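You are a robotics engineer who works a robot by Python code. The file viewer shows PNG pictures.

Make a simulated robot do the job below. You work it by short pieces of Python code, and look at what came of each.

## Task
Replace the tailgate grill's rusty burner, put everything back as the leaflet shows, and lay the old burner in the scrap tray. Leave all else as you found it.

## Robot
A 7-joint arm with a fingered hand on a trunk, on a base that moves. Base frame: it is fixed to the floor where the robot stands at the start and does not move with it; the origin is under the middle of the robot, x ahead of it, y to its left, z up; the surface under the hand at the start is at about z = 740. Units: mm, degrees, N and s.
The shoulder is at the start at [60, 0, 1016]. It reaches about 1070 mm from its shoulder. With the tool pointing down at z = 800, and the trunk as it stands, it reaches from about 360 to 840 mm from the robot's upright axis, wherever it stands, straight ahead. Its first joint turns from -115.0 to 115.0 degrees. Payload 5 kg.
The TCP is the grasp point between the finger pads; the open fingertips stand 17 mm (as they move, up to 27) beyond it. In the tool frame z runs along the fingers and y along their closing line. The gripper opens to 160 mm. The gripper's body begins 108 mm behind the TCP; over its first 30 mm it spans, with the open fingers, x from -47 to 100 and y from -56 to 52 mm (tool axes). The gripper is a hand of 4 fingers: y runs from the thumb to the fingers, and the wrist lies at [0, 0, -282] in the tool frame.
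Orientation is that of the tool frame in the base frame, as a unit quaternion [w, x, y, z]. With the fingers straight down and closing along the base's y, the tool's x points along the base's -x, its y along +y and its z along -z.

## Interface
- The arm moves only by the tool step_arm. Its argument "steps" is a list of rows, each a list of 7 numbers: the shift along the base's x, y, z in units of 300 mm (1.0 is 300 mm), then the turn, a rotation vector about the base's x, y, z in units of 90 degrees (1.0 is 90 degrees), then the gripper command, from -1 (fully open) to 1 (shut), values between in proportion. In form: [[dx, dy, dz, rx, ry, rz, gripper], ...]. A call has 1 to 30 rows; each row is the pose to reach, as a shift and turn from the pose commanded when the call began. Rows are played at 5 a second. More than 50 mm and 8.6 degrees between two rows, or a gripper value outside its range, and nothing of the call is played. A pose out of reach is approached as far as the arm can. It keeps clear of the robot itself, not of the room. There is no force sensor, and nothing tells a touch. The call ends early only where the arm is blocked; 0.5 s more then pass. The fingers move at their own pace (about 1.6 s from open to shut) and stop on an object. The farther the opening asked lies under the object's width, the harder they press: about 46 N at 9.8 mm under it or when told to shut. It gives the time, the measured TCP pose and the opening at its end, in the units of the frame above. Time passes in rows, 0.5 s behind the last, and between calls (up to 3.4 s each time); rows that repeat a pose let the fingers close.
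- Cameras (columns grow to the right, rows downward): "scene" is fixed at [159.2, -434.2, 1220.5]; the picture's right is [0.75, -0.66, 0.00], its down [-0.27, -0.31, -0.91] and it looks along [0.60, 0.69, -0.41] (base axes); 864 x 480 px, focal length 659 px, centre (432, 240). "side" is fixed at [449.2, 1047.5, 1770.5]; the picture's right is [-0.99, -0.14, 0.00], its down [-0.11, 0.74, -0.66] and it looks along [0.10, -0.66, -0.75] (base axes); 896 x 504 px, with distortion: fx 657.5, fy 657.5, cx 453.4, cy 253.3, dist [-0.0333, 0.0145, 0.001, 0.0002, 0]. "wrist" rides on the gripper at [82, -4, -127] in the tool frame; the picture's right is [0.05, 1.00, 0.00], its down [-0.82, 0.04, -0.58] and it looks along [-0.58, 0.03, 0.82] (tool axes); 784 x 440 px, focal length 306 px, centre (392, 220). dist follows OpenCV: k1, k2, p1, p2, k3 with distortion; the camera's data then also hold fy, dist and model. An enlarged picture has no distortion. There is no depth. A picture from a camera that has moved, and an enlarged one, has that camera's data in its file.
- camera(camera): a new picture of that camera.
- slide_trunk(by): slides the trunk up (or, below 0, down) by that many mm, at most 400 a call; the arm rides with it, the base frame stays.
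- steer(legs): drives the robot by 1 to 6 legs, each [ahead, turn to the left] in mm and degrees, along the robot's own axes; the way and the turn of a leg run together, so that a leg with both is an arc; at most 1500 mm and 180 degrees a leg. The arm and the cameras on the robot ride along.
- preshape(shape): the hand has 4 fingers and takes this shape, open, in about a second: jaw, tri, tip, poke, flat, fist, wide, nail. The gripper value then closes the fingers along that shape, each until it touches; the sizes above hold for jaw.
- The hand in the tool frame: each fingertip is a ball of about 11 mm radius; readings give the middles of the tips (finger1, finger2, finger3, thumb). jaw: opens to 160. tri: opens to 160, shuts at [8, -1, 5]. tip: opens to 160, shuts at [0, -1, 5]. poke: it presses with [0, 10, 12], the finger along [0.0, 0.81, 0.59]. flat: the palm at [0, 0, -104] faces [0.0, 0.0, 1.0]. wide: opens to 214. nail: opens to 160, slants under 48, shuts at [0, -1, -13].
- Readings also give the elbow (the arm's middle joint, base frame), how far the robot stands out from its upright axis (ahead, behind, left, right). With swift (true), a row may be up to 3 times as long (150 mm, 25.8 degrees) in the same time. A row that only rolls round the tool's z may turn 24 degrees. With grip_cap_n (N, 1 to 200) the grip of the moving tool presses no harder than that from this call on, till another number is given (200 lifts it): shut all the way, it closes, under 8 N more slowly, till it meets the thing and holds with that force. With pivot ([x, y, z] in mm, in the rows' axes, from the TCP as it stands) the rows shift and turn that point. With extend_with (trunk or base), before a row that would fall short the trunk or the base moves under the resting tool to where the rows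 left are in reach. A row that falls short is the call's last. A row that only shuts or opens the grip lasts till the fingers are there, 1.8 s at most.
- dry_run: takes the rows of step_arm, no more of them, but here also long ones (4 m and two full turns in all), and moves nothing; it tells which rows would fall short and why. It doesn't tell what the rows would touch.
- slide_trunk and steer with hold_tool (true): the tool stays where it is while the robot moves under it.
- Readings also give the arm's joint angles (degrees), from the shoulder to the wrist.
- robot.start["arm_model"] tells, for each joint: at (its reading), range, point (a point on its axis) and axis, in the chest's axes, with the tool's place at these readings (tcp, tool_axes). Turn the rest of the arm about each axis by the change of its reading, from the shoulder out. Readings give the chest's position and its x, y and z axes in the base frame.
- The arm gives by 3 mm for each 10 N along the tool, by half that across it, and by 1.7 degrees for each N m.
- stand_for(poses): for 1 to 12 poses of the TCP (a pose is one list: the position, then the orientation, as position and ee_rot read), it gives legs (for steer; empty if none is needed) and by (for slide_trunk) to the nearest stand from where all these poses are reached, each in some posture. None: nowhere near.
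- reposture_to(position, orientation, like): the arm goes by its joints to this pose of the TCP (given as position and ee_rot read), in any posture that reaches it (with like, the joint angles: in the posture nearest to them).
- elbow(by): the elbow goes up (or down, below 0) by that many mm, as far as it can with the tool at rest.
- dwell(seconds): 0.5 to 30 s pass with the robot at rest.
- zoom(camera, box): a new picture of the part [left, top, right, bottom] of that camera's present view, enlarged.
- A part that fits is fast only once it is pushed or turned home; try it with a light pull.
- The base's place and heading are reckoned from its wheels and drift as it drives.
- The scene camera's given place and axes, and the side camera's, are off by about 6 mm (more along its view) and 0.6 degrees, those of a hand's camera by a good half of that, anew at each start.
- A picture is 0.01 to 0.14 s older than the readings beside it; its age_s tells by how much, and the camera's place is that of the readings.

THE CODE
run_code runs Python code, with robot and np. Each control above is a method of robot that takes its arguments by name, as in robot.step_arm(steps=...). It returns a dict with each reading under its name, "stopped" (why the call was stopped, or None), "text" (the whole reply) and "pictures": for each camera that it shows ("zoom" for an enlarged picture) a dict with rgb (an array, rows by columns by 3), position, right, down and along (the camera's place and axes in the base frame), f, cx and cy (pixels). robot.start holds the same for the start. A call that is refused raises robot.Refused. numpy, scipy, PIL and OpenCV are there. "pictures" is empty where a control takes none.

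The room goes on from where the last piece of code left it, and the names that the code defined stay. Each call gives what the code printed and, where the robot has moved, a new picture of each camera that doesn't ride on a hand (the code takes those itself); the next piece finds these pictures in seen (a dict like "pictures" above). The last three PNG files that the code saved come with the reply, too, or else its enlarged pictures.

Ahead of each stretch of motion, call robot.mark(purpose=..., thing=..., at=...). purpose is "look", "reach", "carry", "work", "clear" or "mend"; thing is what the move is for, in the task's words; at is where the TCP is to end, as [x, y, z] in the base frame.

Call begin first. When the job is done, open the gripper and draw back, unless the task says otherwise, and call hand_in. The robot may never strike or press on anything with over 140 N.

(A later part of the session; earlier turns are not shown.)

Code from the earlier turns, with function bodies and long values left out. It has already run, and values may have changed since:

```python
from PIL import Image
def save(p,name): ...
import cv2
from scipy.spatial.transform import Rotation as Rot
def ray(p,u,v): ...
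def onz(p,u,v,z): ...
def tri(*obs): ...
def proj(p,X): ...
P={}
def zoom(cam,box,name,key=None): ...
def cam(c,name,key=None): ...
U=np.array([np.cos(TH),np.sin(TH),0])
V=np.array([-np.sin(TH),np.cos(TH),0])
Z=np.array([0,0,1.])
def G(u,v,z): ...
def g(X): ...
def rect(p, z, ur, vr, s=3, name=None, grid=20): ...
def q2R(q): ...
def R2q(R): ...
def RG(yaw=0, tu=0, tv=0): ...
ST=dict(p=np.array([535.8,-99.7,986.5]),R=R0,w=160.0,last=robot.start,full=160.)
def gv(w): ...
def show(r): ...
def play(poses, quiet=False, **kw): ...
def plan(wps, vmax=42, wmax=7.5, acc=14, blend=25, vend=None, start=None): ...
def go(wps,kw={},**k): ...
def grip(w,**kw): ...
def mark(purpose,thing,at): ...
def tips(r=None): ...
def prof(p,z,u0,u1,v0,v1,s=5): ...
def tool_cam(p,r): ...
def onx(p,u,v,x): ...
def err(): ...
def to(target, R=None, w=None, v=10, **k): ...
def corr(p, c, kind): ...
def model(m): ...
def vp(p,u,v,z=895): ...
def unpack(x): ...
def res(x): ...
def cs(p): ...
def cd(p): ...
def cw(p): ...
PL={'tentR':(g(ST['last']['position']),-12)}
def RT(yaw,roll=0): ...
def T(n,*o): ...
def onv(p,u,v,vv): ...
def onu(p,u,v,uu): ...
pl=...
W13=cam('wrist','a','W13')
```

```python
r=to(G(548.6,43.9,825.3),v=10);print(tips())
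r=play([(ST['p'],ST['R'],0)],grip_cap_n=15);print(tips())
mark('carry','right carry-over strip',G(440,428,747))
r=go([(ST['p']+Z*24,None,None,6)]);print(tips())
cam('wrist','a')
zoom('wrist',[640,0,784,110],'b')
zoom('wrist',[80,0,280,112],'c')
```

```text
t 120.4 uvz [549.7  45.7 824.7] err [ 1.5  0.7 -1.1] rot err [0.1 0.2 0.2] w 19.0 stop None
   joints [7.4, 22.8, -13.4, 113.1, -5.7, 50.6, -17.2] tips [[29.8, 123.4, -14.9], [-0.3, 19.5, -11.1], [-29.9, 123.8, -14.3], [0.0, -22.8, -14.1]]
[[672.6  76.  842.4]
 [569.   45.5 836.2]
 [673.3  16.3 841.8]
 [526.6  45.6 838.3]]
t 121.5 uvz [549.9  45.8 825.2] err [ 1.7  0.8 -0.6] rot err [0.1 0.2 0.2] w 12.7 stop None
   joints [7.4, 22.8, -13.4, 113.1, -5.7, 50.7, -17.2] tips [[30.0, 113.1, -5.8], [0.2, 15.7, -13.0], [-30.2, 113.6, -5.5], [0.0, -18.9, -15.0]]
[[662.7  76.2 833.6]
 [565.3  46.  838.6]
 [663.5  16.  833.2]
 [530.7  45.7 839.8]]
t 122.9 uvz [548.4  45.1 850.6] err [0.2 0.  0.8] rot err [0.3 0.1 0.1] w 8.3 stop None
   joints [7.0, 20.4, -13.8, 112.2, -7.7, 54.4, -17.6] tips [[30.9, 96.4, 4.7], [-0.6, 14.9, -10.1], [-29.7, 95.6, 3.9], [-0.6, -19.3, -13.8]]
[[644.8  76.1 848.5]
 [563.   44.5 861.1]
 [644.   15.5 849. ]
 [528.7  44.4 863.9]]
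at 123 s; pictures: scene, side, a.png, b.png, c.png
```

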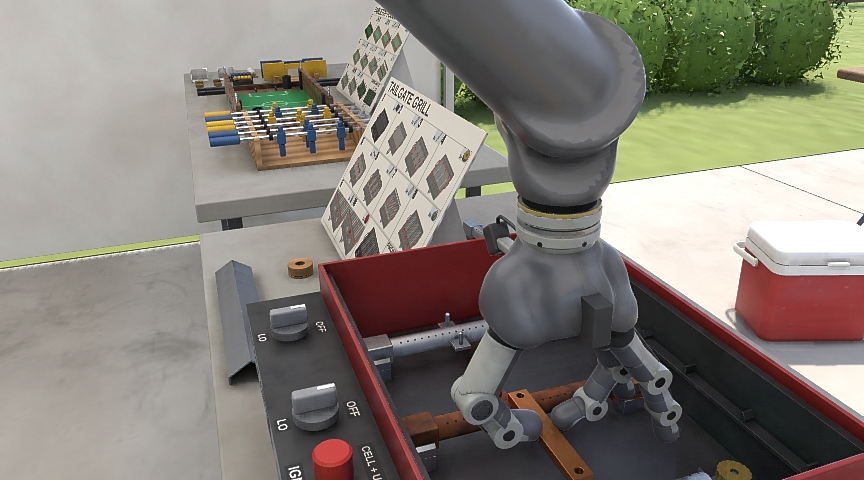

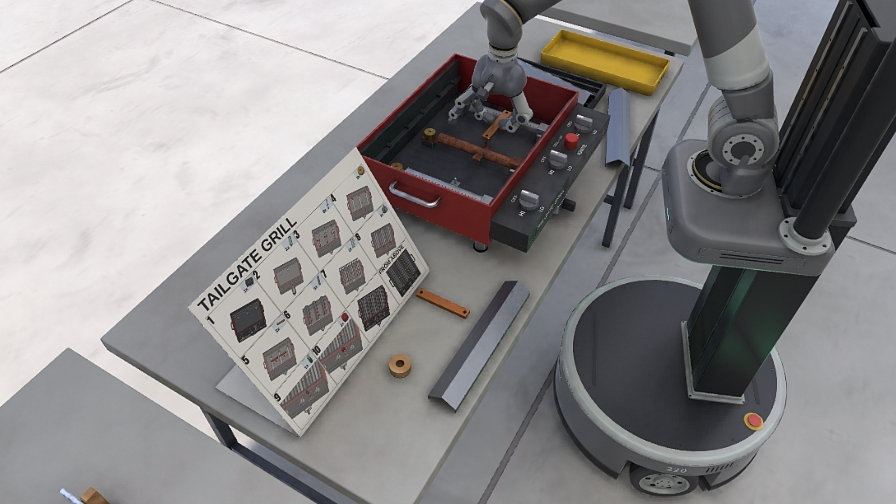

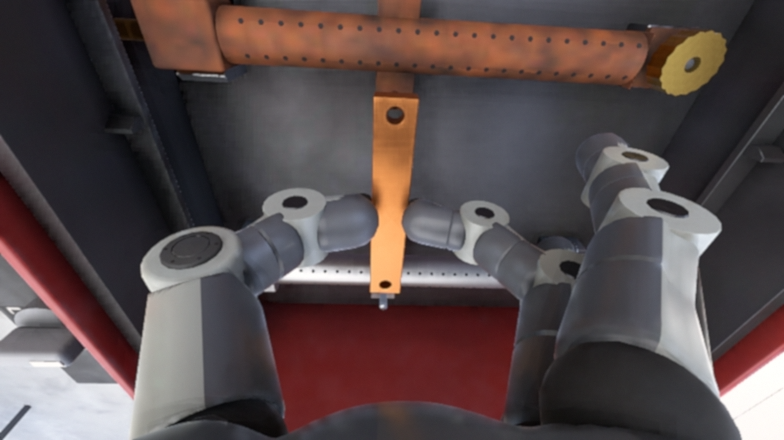

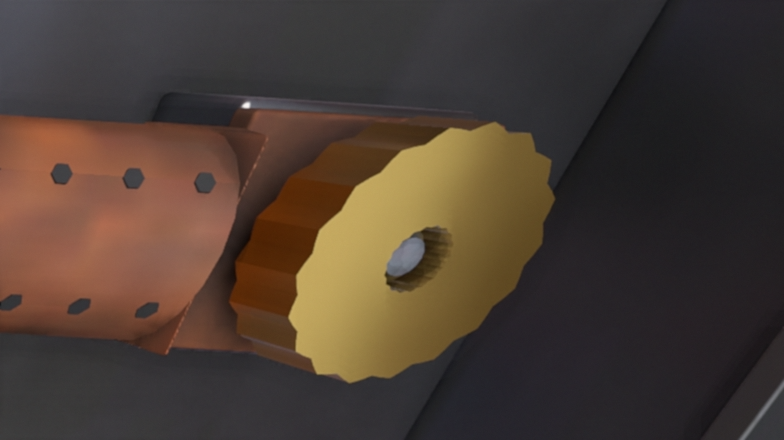

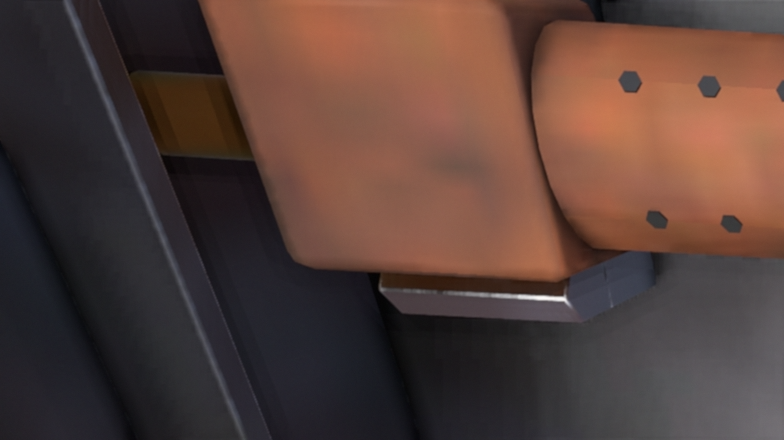

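```python
pl=plan([(G(548,45,935),None,None,25),(G(440,428,935),RT(0,6),None,42),(G(440,430,768),None,None,36),(G(440,430,746.5),None,None,6)],acc=11,blend=25)
print(len(pl)); r=play(pl);print(tips())
PL['stripR']=(g(r['position']),0)
cam('wrist','a')
zoom('side',[300,210,356,262],'b')
zoom('side',[335,180,391,228],'c')
```

```text
26
t 128.4 uvz [439.5 429.9 747.6] err [-0.5 -0.1  1.1] rot err [-0.1  0.1 -0.1] w 8.2 stop None
   joints [-15.9, 36.4, 9.1, 104.5, -12.4, 40.9, -54.7] tips [[29.7, 94.7, 4.3], [-0.6, 14.9, -10.1], [-29.5, 95.4, 3.9], [-0.6, -19.3, -13.8]]
[[410.  524.6 753.2]
 [440.2 443.7 759.2]
 [469.2 525.2 753.6]
 [440.1 409.3 759.3]]
at 128 s; pictures: scene, side, a.png, b.png, c.png
```

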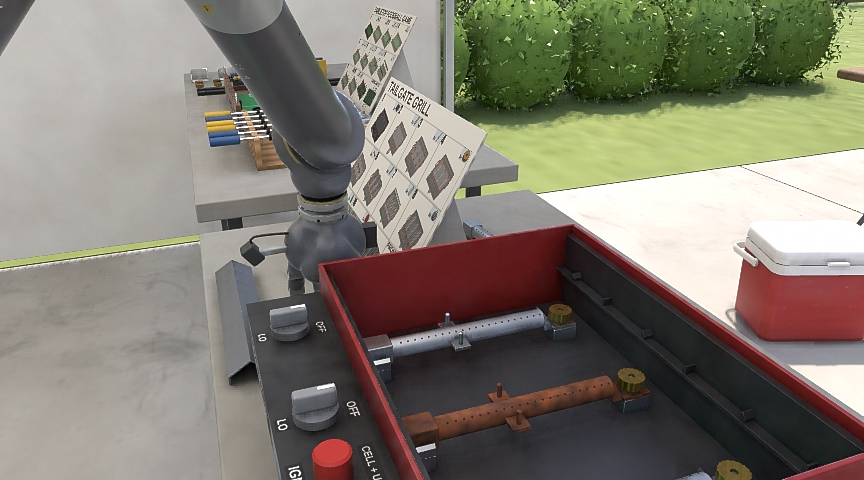

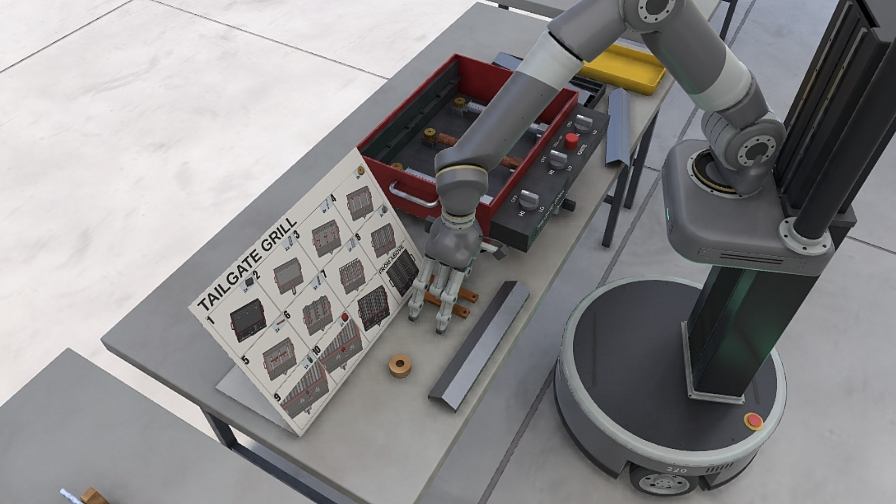

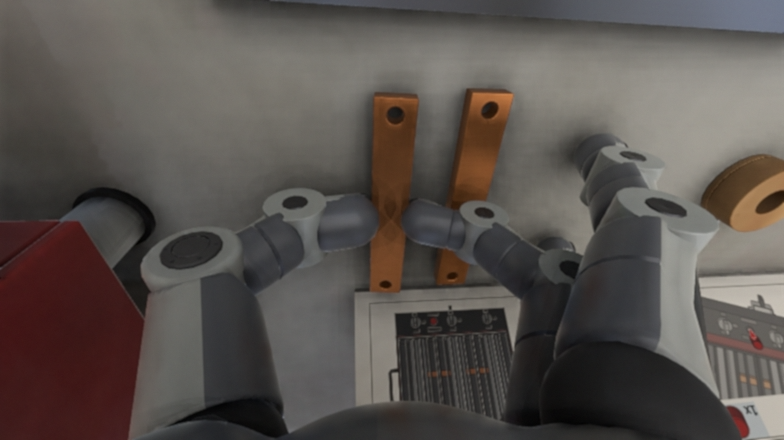

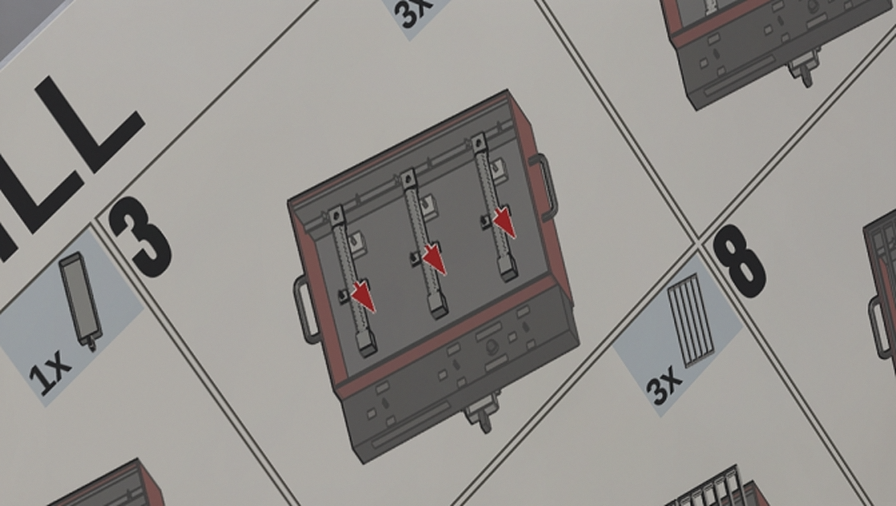

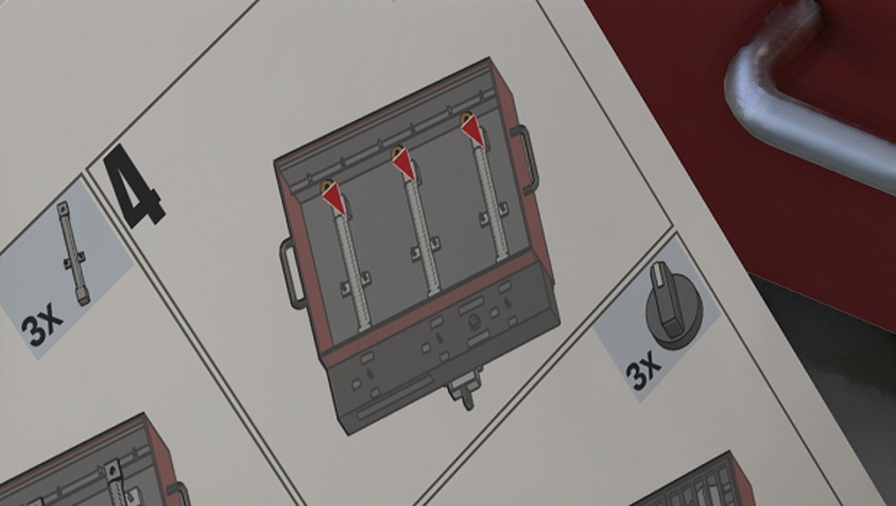

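```python
s8=cs(P['s8'])
for n,p,u,v,vv in [('tab top front',s8,538,223,80),('tab top back',s8,579,213,80),('tab bot back',s8,577,251,80),('ledge front',s8,538,262,80),('ledge end front',cs(P['s7']),119,241,324.6),('ledge end back',cs(P['s7']),157,236,324.6),('ledge end bot',cs(P['s7']),118,255,324.6),('liner top front',cs(P['s7']),167,92,324.6),('liner top back',cs(P['s7']),192,87,324.6)]:
    print(n,onv(p,u,v,vv))
NUT=np.array([683.6,113.7])
def RN(phi,th=35,roll=3): return Rot.from_rotvec(Z*np.radians(phi))*Rot.from_rotvec(V*np.radians(-th))*RT(0,roll)
PC=np.array([0,-1,5.])
def PN(phi,z,th=35,roll=3,c=None):
    R=RN(phi,th,roll);c=NUT if c is None else c
    return G(c[0],c[1],z)-R.apply(PC),R
def dry(poses,w=0):
    rows=[[*map(float,(p-ST['p'])/300),*map(float,(R*ST['R'].inv()).as_rotvec(degrees=True)/90),w] for p,R in poses]
    r=robot.dry_run(steps=rows);print(r['text']);return r
r=dry([(G(440,430,930),RT(0,6)),(G(620,113,935),RN(10,25)),PN(10,860),PN(10,827),PN(30,827),PN(55,827)])
print(r.keys())
```

```text
tab top front [718.5  80.  849.1]
tab top back [729.5  80.  849.1]
tab bot back [731.   80.  838.7]
ledge front [720.5  80.  838.4]
ledge end front [717.9 324.6 840.2]
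ledge end back [730.1 324.6 839.7]
ledge end bot [717.9 324.6 835.8]
liner top front [729.4 324.6 884.1]
liner top back [737.2 324.6 884.4]
every row is in reach
fingertips at the last pose, as now bent (base frame): [[602.0, -80.0, 815.0], [662.0, -137.0, 841.0], [642.0, -52.0, 849.0], [680.0, -165.0, 842.0]]
dict_keys(['stopped', 'text', 'every row is in reach', 'fingertips at the last pose, as now bent (base frame)', 'pictures'])
at 128 s; pictures: scene, side
```

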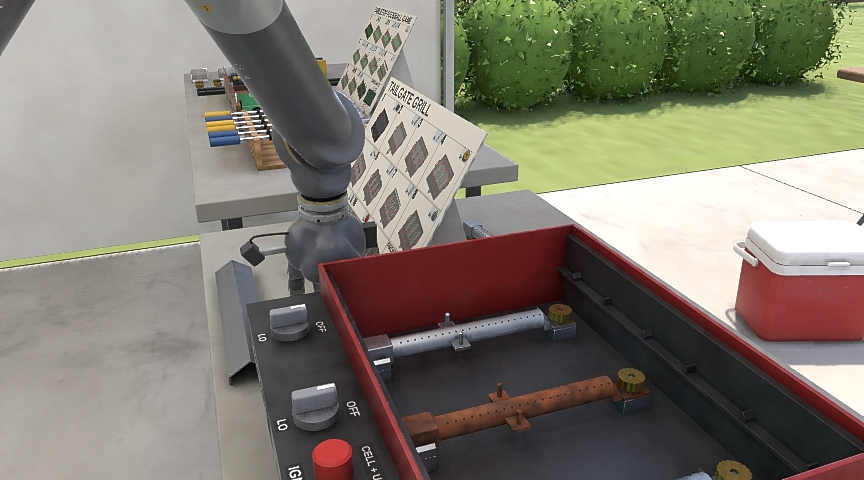

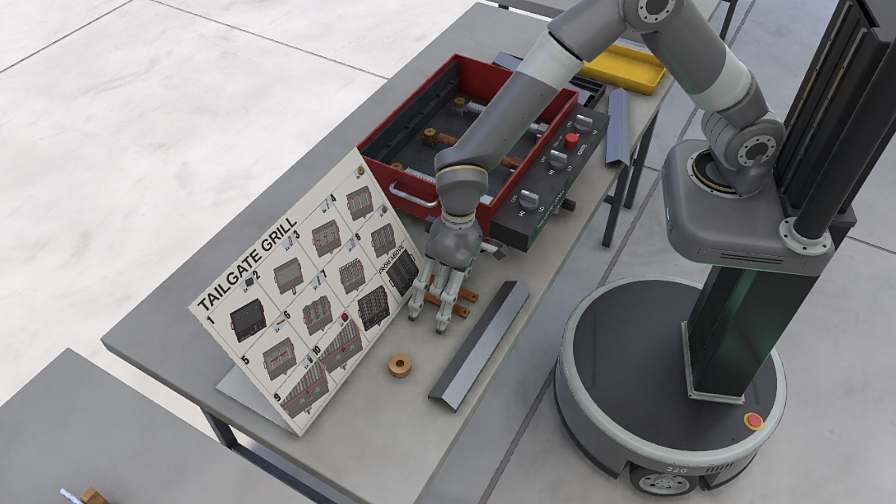

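```python
mark('clear','right carry-over strip',G(440,430,790))
grip(19,quiet=True)
mark('reach','thumb nut',PN(12,825.5)[0])
r=go([(G(440,430,900),None,19),(G(470,350,950),RN(2,5,5),60),(G(625,113,935),RN(12,28),140)],blend=45)
r=robot.preshape(shape='tip');ST['w']=160;ST['last']=r
pl=plan([(*PN(12,852),38,9)],acc=6)
pl=[(p,R,max(38,160-(i+1)*18)) for i,(p,R,w) in enumerate(pl)];print(len(pl))
r=play(pl);print(tips())
W14=cam('wrist','a','W14')
zoom('scene',[520,300,720,412],'b')
zoom('side',[380,90,530,175],'c')
```

```text
t 133.4 uvz [626.6 112.2 933.8] err [ 1.6 -0.8 -1.2] rot err [-0.   0.2 -0.4] w 136.4 stop None
   joints [18.7, 10.7, 3.9, 116.7, 3.6, 29.7, -112.6] tips [[29.3, 125.8, -15.0], [0.1, 79.7, 5.7], [-30.4, 125.4, -15.4], [-0.7, -82.7, 4.4]]
12
t 137.2 uvz [679.4 113.8 856.6] err [-1.2  0.   0.5] rot err [ 0.1  0.1 -0.2] w 36.7 stop None
   joints [27.3, 23.1, 13.0, 116.6, 16.1, 8.0, -117.6] tips [[30.5, 123.1, -14.5], [-0.4, 26.6, 5.4], [-29.8, 120.4, -9.6], [-0.1, -31.9, 3.7]]
[[618.1 225.8 856.6]
 [676.5 140.7 853.6]
 [669.9 234.1 887. ]
 [689.   83.5 852.2]]
at 137 s; pictures: scene, side, a.png, b.png, c.png
```

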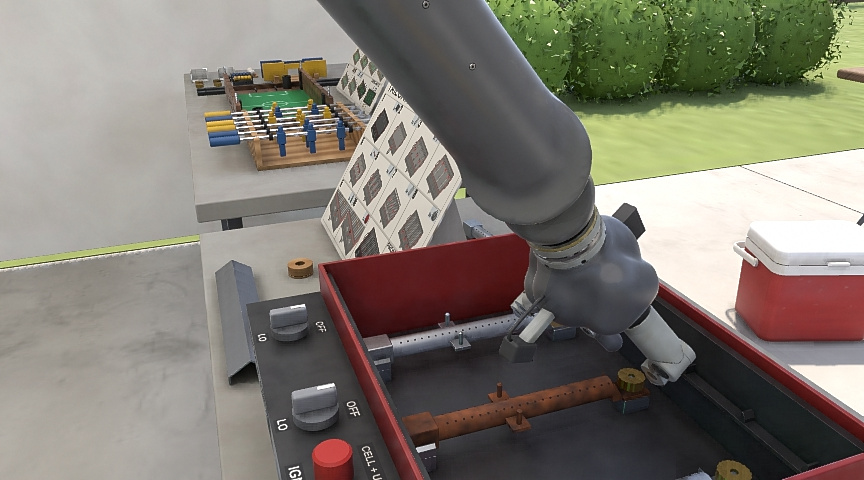

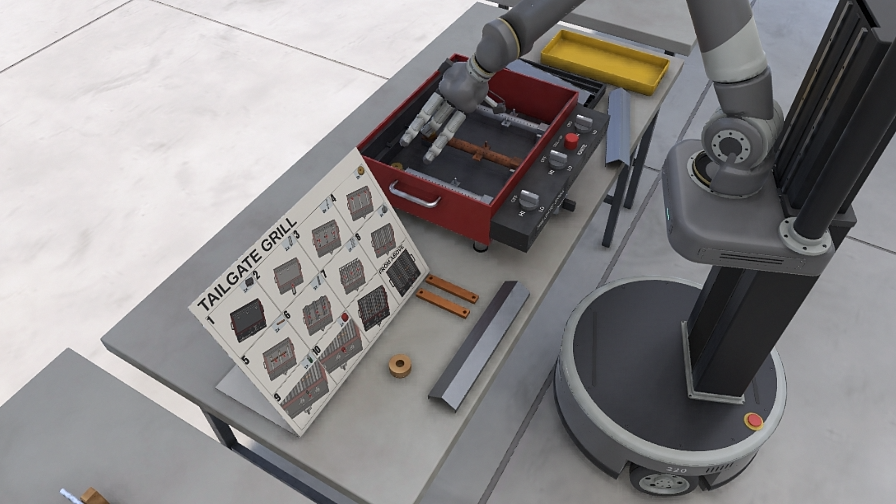

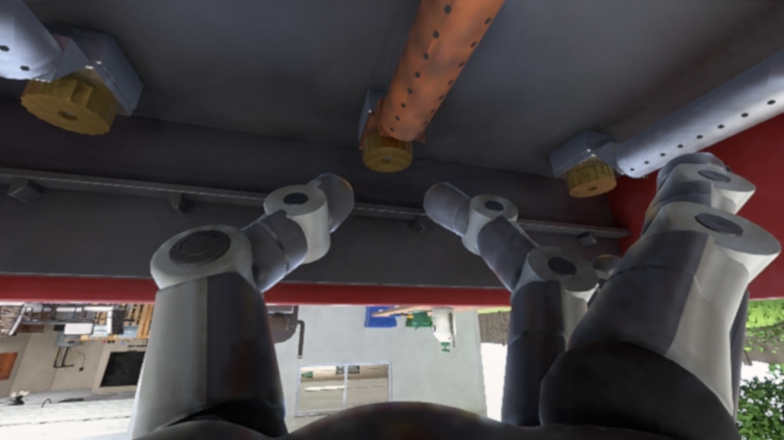

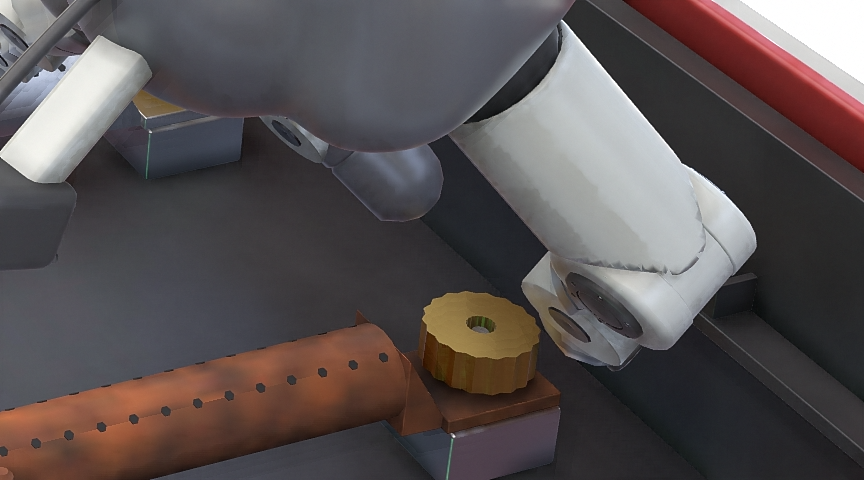

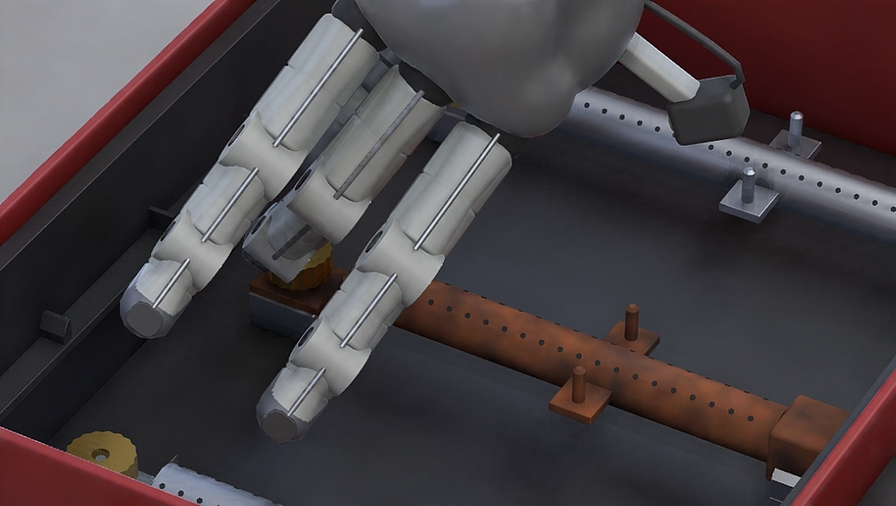

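```python
r14=ST['last'];T14=tool_cam(cw(W14),r14)
print('thumb',onx(T14,296,199,13),onx(T14,204,245,16),'finger',onx(T14,493,205,12),onx(T14,562,266,13),'idle',onx(T14,713,174,42),onx(T14,718,223,43))
zn=zoom('wrist',[330,110,450,190],'a');zs=zoom('scene',[595,355,667,415],'b','nut0')
BOX=[((729.5,745),(-101,328),(790,884.5)),((737,745),(-101,328),(790,896.5)),((718,730),(-98,325),(835.8,840)),((718,730),(78,83),(840,849)),((718,730),(144,149),(840,849)),
     ((665,696.5),(97.4,129.6),(794,813.5)),((652,655.5),(103,124),(810,832.6)),((655,660),(103,124),(810,824)),((665,696.5),(236.8,269),(794,813.5)),((671,697),(240,266),(813,825)),((-1e3,1e3),(-1e3,1e3),(700,794)),((540,558),(226,243),(815,834)),((540,558),(128,140),(815,834)),((540,558),(87,99),(815,834))]
def sdf(Xg):
    out=[]
    for b in BOX:
        lo=np.array([a[0] for a in b]);hi=np.array([a[1] for a in b])
        d=np.maximum(lo-Xg,Xg-hi);out.append(np.linalg.norm(np.maximum(d,0),axis=1)+np.minimum(d.max(1),0))
    for v in (113.5,252.9,-25.9):
        out.append(np.hypot(np.hypot(Xg[:,1]-v,Xg[:,2]-820),np.maximum(Xg[:,0]-654,0))-10.5)
    return np.array(out)
def seg(a,b,r,n=6): return [(*(np.array(a)+(np.array(b)-np.array(a))*t),r) for t in np.linspace(0,1,n)]
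def disc(c,r,h): return [(c[0]+s*h,c[1]+r*np.cos(a),c[2]+r*np.sin(a),0) for s in(-1,1) for a in np.linspace(0,6.28,16)]
def hand(w,idle):
    k=(w-37)/2
    ft=np.array([0,26.6+k,5.5]);tt=np.array([0,-31.9-k,3.7])
    fd=np.array([0,41+0.7*k,-22]);fp=np.array([0,57+0.4*k,-57]);td=np.array([0,-40-0.7*k,-18]);tp=np.array([0,-56-0.6*k,-56])
    H={'finger':seg(ft,fd,11.5)+seg(fd,fp,11)+disc(fd,11,12)+disc(fp,13,13)+[(s*7,ft[1]+6,19.5,0) for s in(-1,1)],
       'thumb':seg(tt,td,11.5)+seg(td,tp,11)+disc(td,13,13)+disc(tp,16.5,16)+seg(tp,(0,-35,-105),15)+[(s*7,tt[1]-8,17,0) for s in(-1,1)]}
    it={0:(124,-14),1:(110,-4),2:(94,5)}[idle]
    for n,x in(('idle1',30),('idle3',-30)): H[n]=seg((x,*it),(x,40,-100),13,12)
    H['cam']=[(88,-4,-127,24)]
    return {k:np.array(v,float) for k,v in H.items()}
def clear(p,R,H):
    o={}
    for k,S in H.items():
        X=p+R.apply(S[:,:3]);Xg=np.c_[X@U,X@V,X[:,2]];d=sdf(Xg)-S[:,3];i=np.unravel_index(d.argmin(),d.shape);o[k]=(round(float(d.min()),1),int(i[0]))
    return o
for th in (25,35):
  for phi in (0,6,12,30,45,52,58):
    print(th,phi,clear(*PN(phi,826,th),hand(34,0)),{k:v for k,v in clear(*PN(phi,826,th),hand(24,2)).items() if 'idle' in k})
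```

```text
thumb [ 13.  -41.4 -13.7] [ 16.  -61.4 -49.1] finger [12.  44.7 -9.1] [ 13.   57.6 -48.5] idle [ 42.  106.6 -31.3] [ 43.   78.8 -63.3]
25 0 {'finger': (5.2, 5), 'thumb': (6.5, 5), 'idle1': (-1.0, 15), 'idle3': (15.3, 2), 'cam': (50.3, 13)} {'idle1': (10.8, 10), 'idle3': (-3.2, 2)}
25 6 {'finger': (5.1, 5), 'thumb': (6.4, 5), 'idle1': (2.4, 15), 'idle3': (23.8, 9), 'cam': (50.1, 13)} {'idle1': (10.8, 10), 'idle3': (6.6, 2)}
25 12 {'finger': (4.9, 5), 'thumb': (6.0, 5), 'idle1': (7.2, 15), 'idle3': (23.8, 9), 'cam': (51.0, 13)} {'idle1': (10.8, 10), 'idle3': (16.8, 2)}
25 30 {'finger': (3.3, 5), 'thumb': (3.9, 5), 'idle1': (26.1, 11), 'idle3': (24.6, 15), 'cam': (66.2, 13)} {'idle1': (10.8, 10), 'idle3': (25.7, 9)}
25 45 {'finger': (-1.8, 6), 'thumb': (-1.6, 3), 'idle1': (17.4, 12), 'idle3': (34.4, 15), 'cam': (61.0, 16)} {'idle1': (10.8, 10), 'idle3': (35.6, 15)}
25 52 {'finger': (-5.1, 6), 'thumb': (-5.8, 0), 'idle1': (5.0, 12), 'idle3': (39.5, 11), 'cam': (57.6, 16)} {'idle1': (3.5, 14), 'idle3': (36.2, 10)}
25 58 {'finger': (-8.1, 6), 'thumb': (-6.9, 0), 'idle1': (-5.5, 12), 'idle3': (39.0, 11), 'cam': (55.8, 16)} {'idle1': (-3.7, 14), 'idle3': (36.2, 10)}
35 0 {'finger': (5.2, 5), 'thumb': (6.5, 5), 'idle1': (-5.3, 15), 'idle3': (21.3, 2), 'cam': (25.8, 13)} {'idle1': (5.9, 10), 'idle3': (1.6, 2)}
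35 6 {'finger': (5.1, 5), 'thumb': (6.4, 5), 'idle1': (-1.1, 15), 'idle3': (26.2, 9), 'cam': (25.4, 13)} {'idle1': (5.9, 10), 'idle3': (10.9, 2)}
35 12 {'finger': (4.8, 5), 'thumb': (6.0, 5), 'idle1': (4.5, 15), 'idle3': (25.3, 15), 'cam': (27.2, 13)} {'idle1': (5.9, 10), 'idle3': (20.7, 2)}
35 30 {'finger': (3.2, 5), 'thumb': (3.9, 5), 'idle1': (22.7, 10), 'idle3': (28.2, 15), 'cam': (50.5, 13)} {'idle1': (5.9, 10), 'idle3': (30.1, 9)}
35 45 {'finger': (-3.7, 6), 'thumb': (-1.7, 3), 'idle1': (10.8, 12), 'idle3': (39.2, 15), 'cam': (34.9, 16)} {'idle1': (5.6, 14), 'idle3': (39.5, 15)}
35 52 {'finger': (-6.6, 6), 'thumb': (-0.8, 0), 'idle1': (0.3, 12), 'idle3': (40.6, 11), 'cam': (31.2, 16)} {'idle1': (-2.2, 14), 'idle3': (40.3, 10)}
35 58 {'finger': (-9.0, 6), 'thumb': (-5.9, 0), 'idle1': (-8.3, 12), 'idle3': (42.1, 11), 'cam': (29.5, 16)} {'idle1': (-8.7, 14), 'idle3': (40.3, 10)}
at 137 s; pictures: a.png, b.png
```

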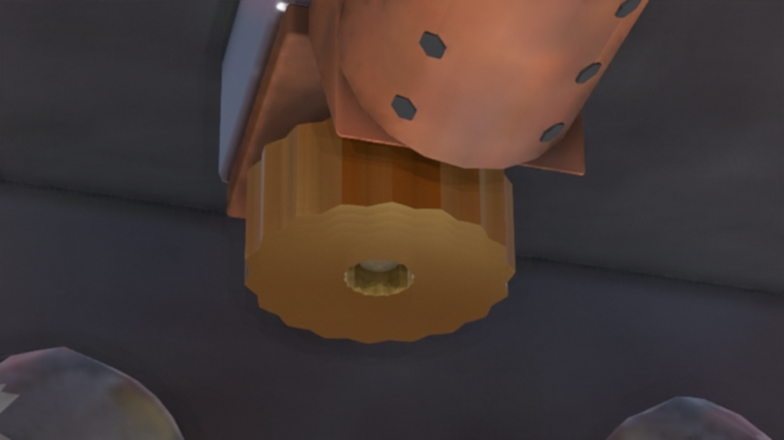

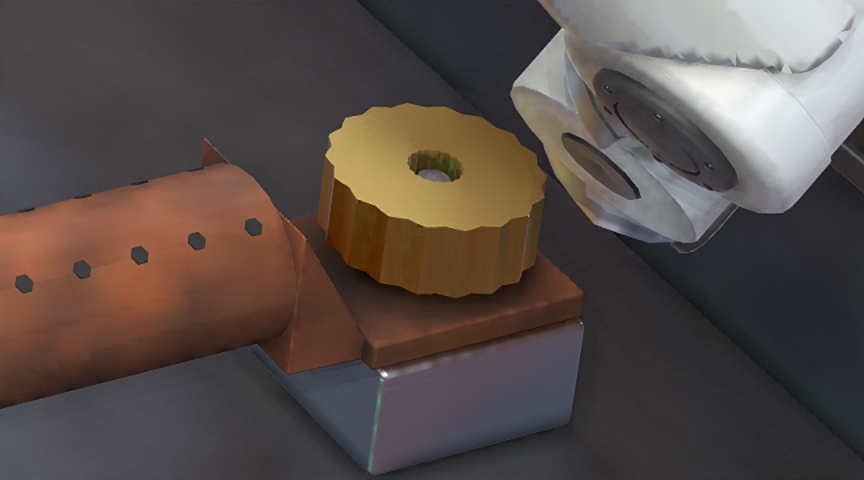

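```python
PC=np.array([0,-2,4.7])
e=err()
p,R=PN(5,825.5,27)
r=go([(p-e,R,36,10)]);print(tips())
r=play([(ST['p'],ST['R'],10)],grip_cap_n=200);print(tips())
zoom('wrist',[320,150,460,245],'a')
mark('work','thumb nut',PN(42,825.5,27)[0])
pl=[(PN(f,825.5,27)[0]-e,PN(f,825.5,27)[1],10) for f in (7,11,17,23,29,35,40,42)]
r=play(pl);print(tips())
zoom('wrist',[320,150,460,245],'b')
zoom('scene',[595,355,667,415],'c')
```

```text
t 139.1 uvz [683.2 115.8 828.8] err [ 0.7  0.5 -0.5] rot err [0.3 0.  0.3] w 36.0 stop None
   joints [8.2, 27.2, -6.8, 110.4, 14.1, 18.9, -109.7] tips [[29.9, 125.1, -14.6], [-0.1, 29.4, 5.2], [-29.3, 124.6, -14.8], [-0.3, -31.1, 5.7]]
[[635.7 236.  834.7]
 [682.2 145.4 825.7]
 [688.2 240.2 861.7]
 [689.6  85.5 822.3]]
t 140.4 uvz [685.6 112.8 827.5] err [ 3.1 -2.4 -1.8] rot err [ 0.1 -0.   0.2] w 23.9 stop None
   joints [8.1, 27.4, -7.0, 110.3, 14.1, 18.6, -109.6] tips [[30.0, 111.7, -5.3], [-0.2, 17.2, 4.0], [-29.9, 108.7, -2.1], [0.0, -21.8, 3.5]]
[[643.8 220.8 824. ]
 [685.6 130.3 824.9]
 [698.8 222.9 848.2]
 [689.7  91.5 823.3]]
t 142.4 uvz [682.8 112.6 827. ] err [ 0.8 -0.9 -2.3] rot err [-0.1  0.2  0. ] w 23.4 stop None
   joints [39.1, 33.0, 21.8, 103.1, 9.3, 33.7, -156.8] tips [[29.9, 95.4, 5.1], [0.2, 18.7, 4.0], [-30.2, 99.4, 3.3], [-0.1, -20.7, 2.7]]
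[[599.  165.7 813.6]
 [671.  127.4 824.2]
 [635.6 203.9 842.4]
 [697.9  98.5 823.6]]
at 142 s; pictures: scene, side, a.png, b.png, c.png
```

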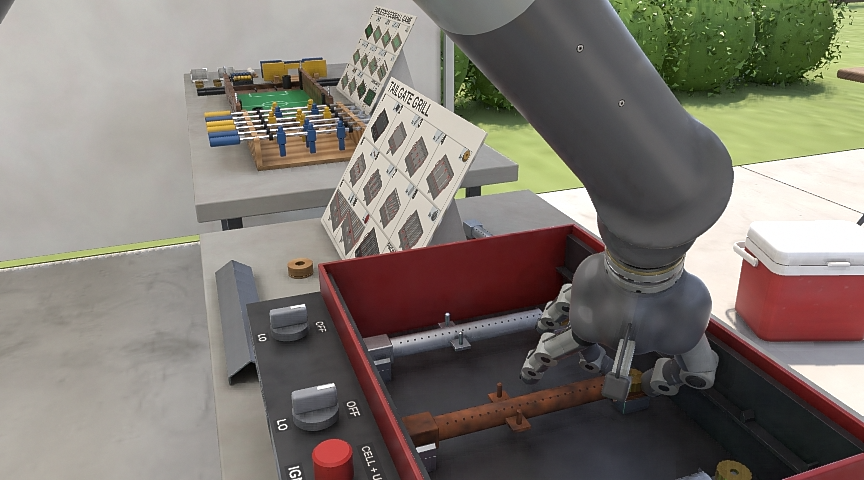

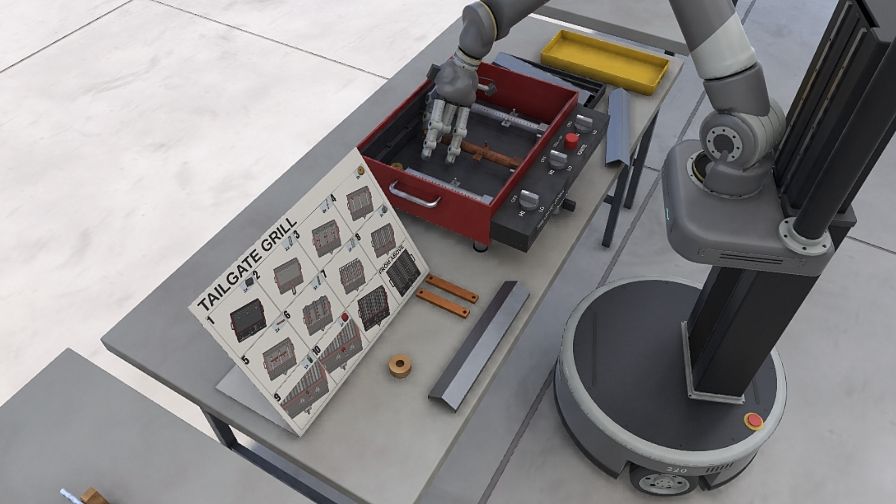

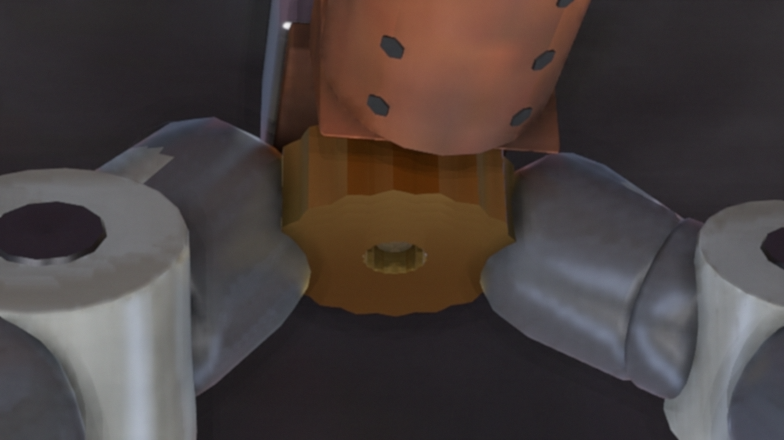

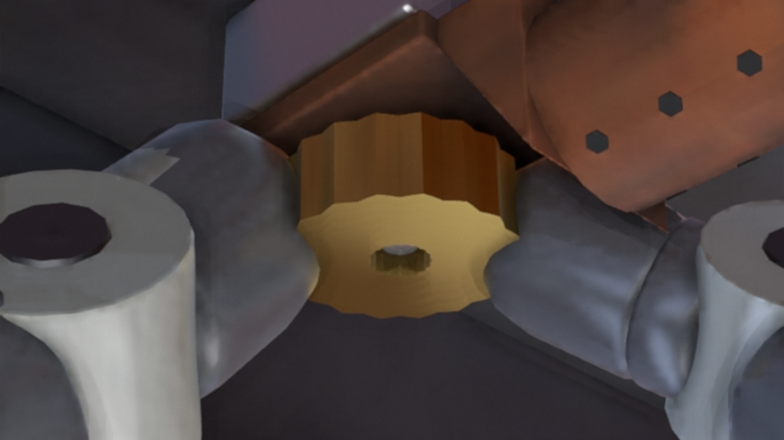

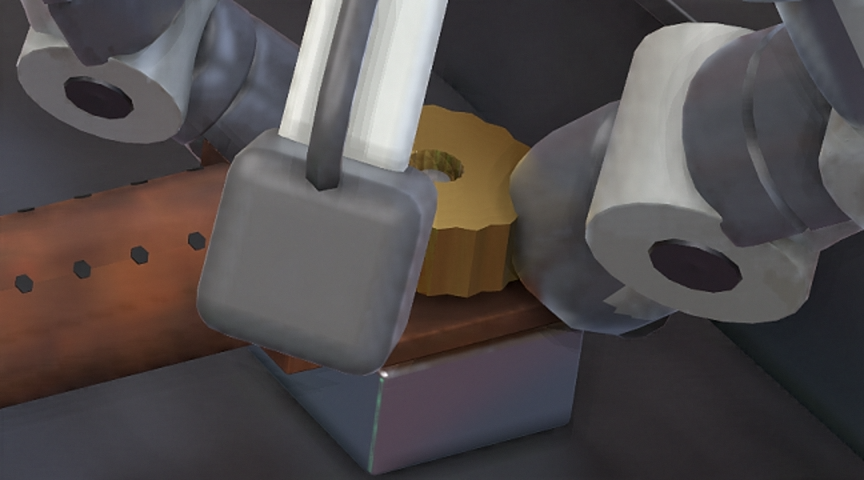

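```python
def big(p,box,s=3):
    a=p['rgb'][box[1]:box[3],box[0]:box[2]];a=cv2.resize(a,None,fx=s,fy=s,interpolation=cv2.INTER_CUBIC)
    return (255*(a/255.)**0.75).astype(np.uint8)
A=big(P['nut0'],(390,90,560,310));B=big(P['c'],(390,90,560,310))
Image.fromarray(np.hstack([A,B])).save('a.png')
A=big(P['a'],(260,100,540,330),2.5);B=big(P['b'],(260,100,540,330),2.5)
Image.fromarray(np.hstack([A,B])).save('b.png')
```

```text
at 142 s; pictures: a.png, b.png
```

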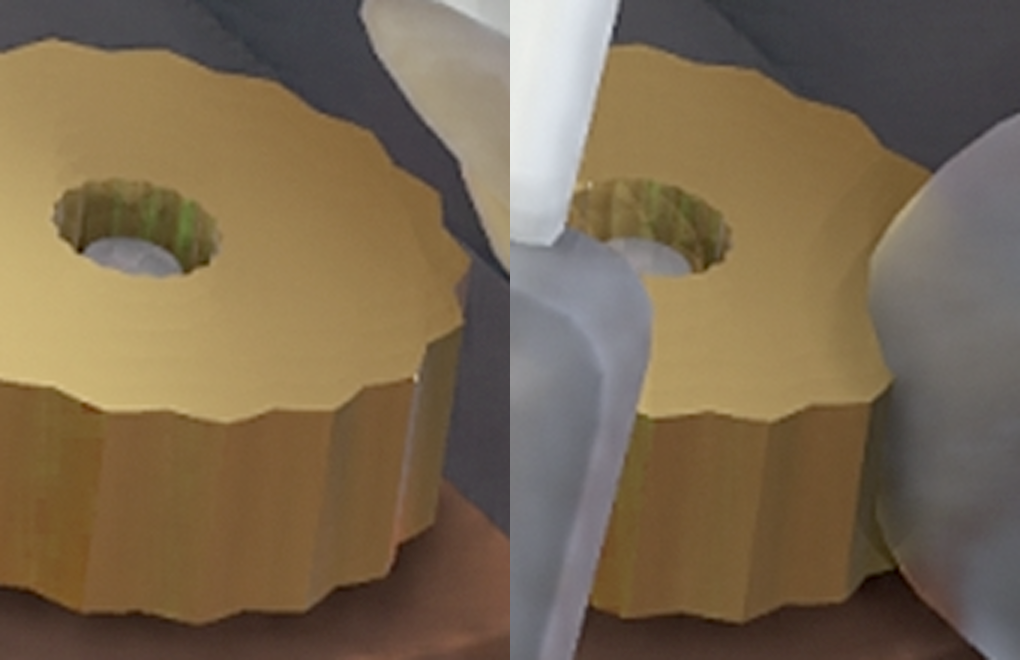

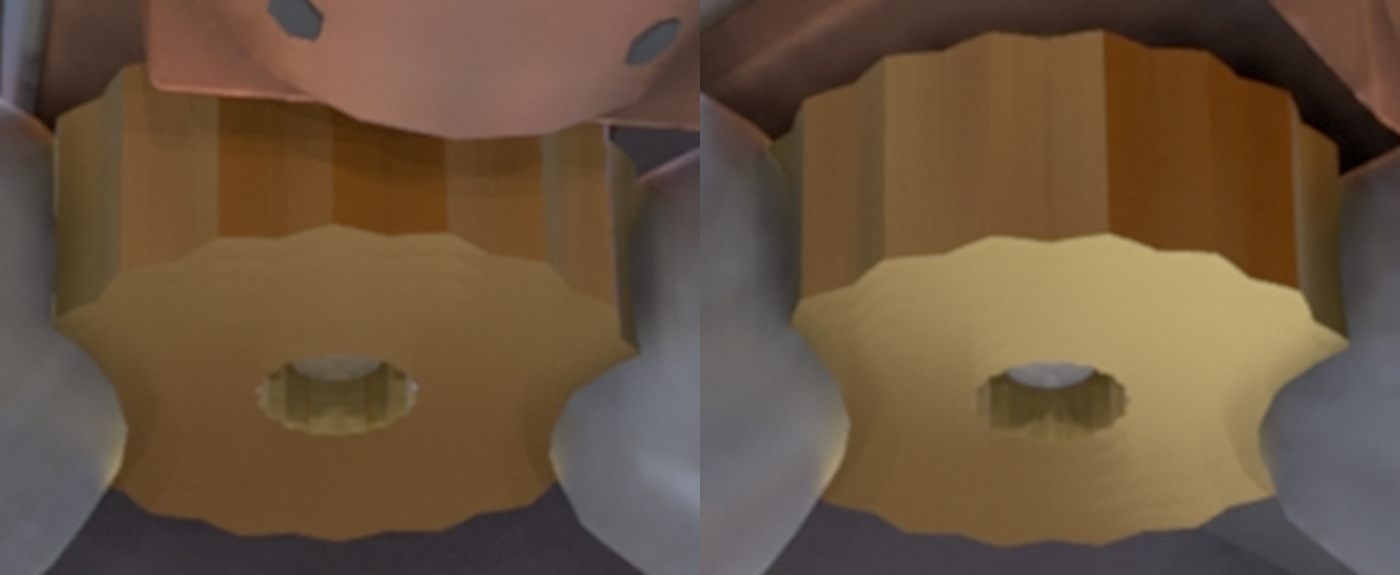

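```python
r=go([(ST['p']+Z*4,None,None,2)]);print(tips())
zoom('wrist',[320,150,460,245],'b')
zoom('scene',[595,355,667,415],'c')
```

```text
t 142.9 uvz [682.7 112.6 827.5] err [ 0.7 -1.  -5.8] rot err [0.  0.4 0.1] w 23.5 stop None
   joints [39.2, 32.9, 21.9, 103.0, 9.1, 34.1, -156.8] tips [[29.9, 95.4, 5.1], [0.3, 18.7, 5.0], [-30.2, 99.4, 3.3], [-0.1, -20.7, 2.7]]
[[598.8 165.6 814.5]
 [671.1 127.7 823.9]
 [635.5 203.8 843.3]
 [697.8  98.5 824.1]]
at 143 s; pictures: scene, side, b.png, c.png
```

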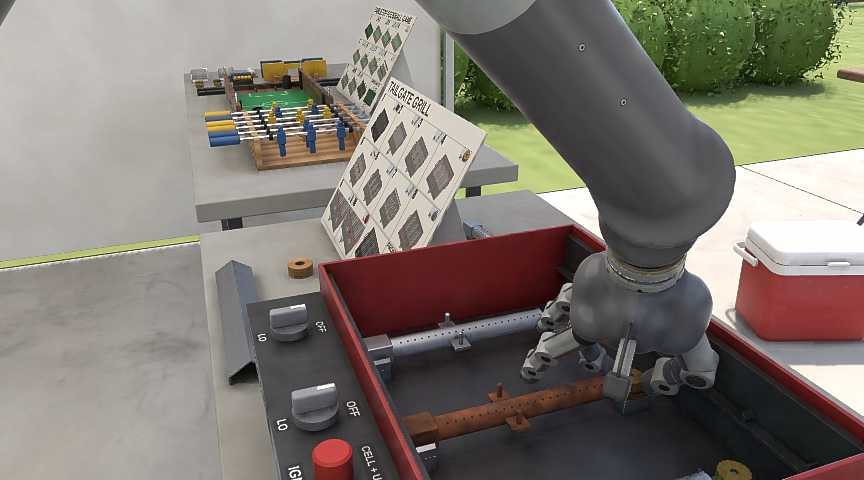

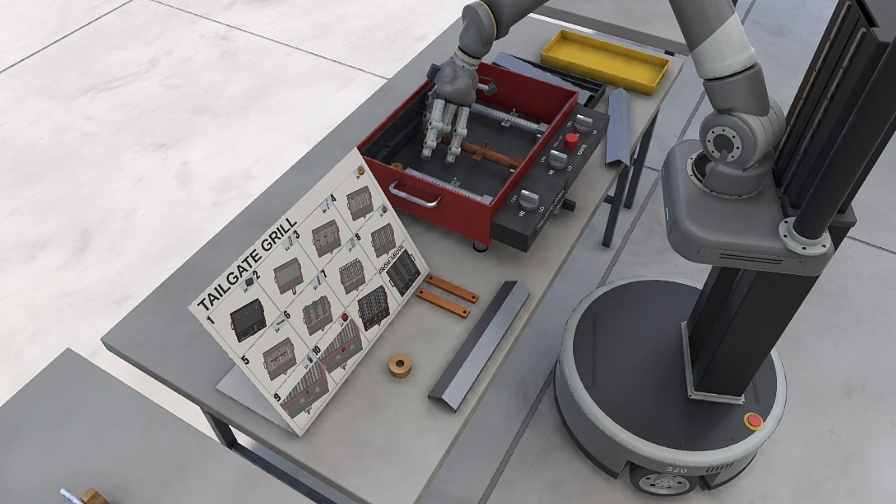

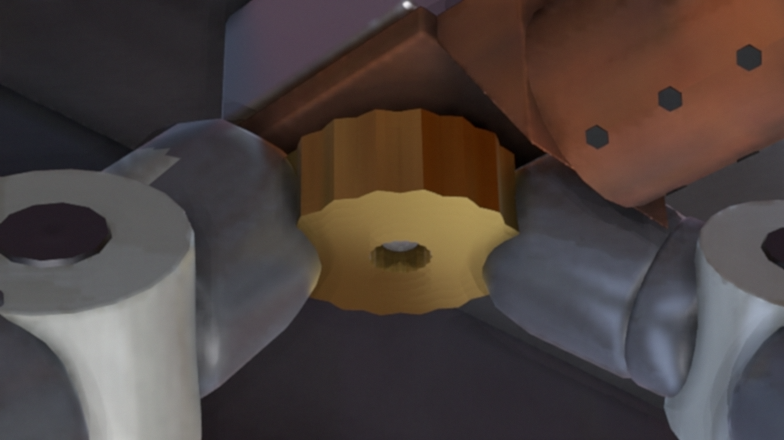

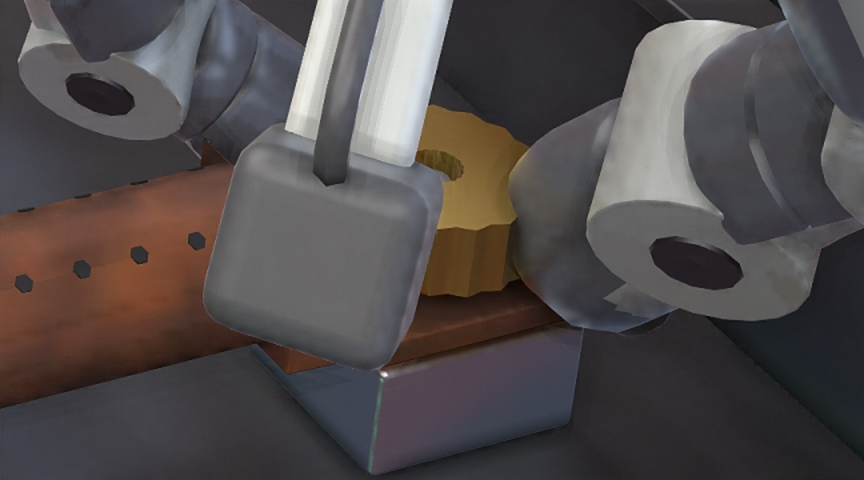

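```python
TT=np.array([0,-91,4.5])
RC=RN(50,0,5)
def PT(a,z,rho,c=None):
    c=NUT if c is None else c
    return G(c[0]+rho*np.cos(np.radians(a)),c[1]+rho*np.sin(np.radians(a)),z)-RC.apply(TT)
r=play([(ST['p']-Z*4,ST['R'],36)],quiet=True)
mark('reach','thumb nut',PT(-90,832,9.5))
p1=ST['p']+Z*26-U*4
pl=plan([(p1,None,40,12),(PT(-90,862,9.5),RC,160,12),(PT(-90,845,9.5),None,160,6)],acc=6,blend=10,wmax=4);print(len(pl))
r=play(pl);print(tips())
zoom('scene',[585,330,693,410],'a')
cam('wrist','b')
```

```text
31
t 150.6 uvz [614.5 162.3 856.9] err [ 0.1  0.1 -0.5] rot err [ 0.2 -0.1 -0.2] w 159.6 stop None
   joints [18.0, 32.8, 11.9, 91.0, -22.0, 70.2, -144.3] tips [[29.9, 122.3, -11.6], [0.5, 91.5, 5.9], [-29.6, 124.7, -15.7], [0.4, -92.6, 4.4]]
[[502.9 217.5 879.1]
 [544.2 221.1 859. ]
 [539.8 264.2 883.6]
 [684.4 102.7 844.4]]
at 151 s; pictures: scene, side, a.png, b.png
```

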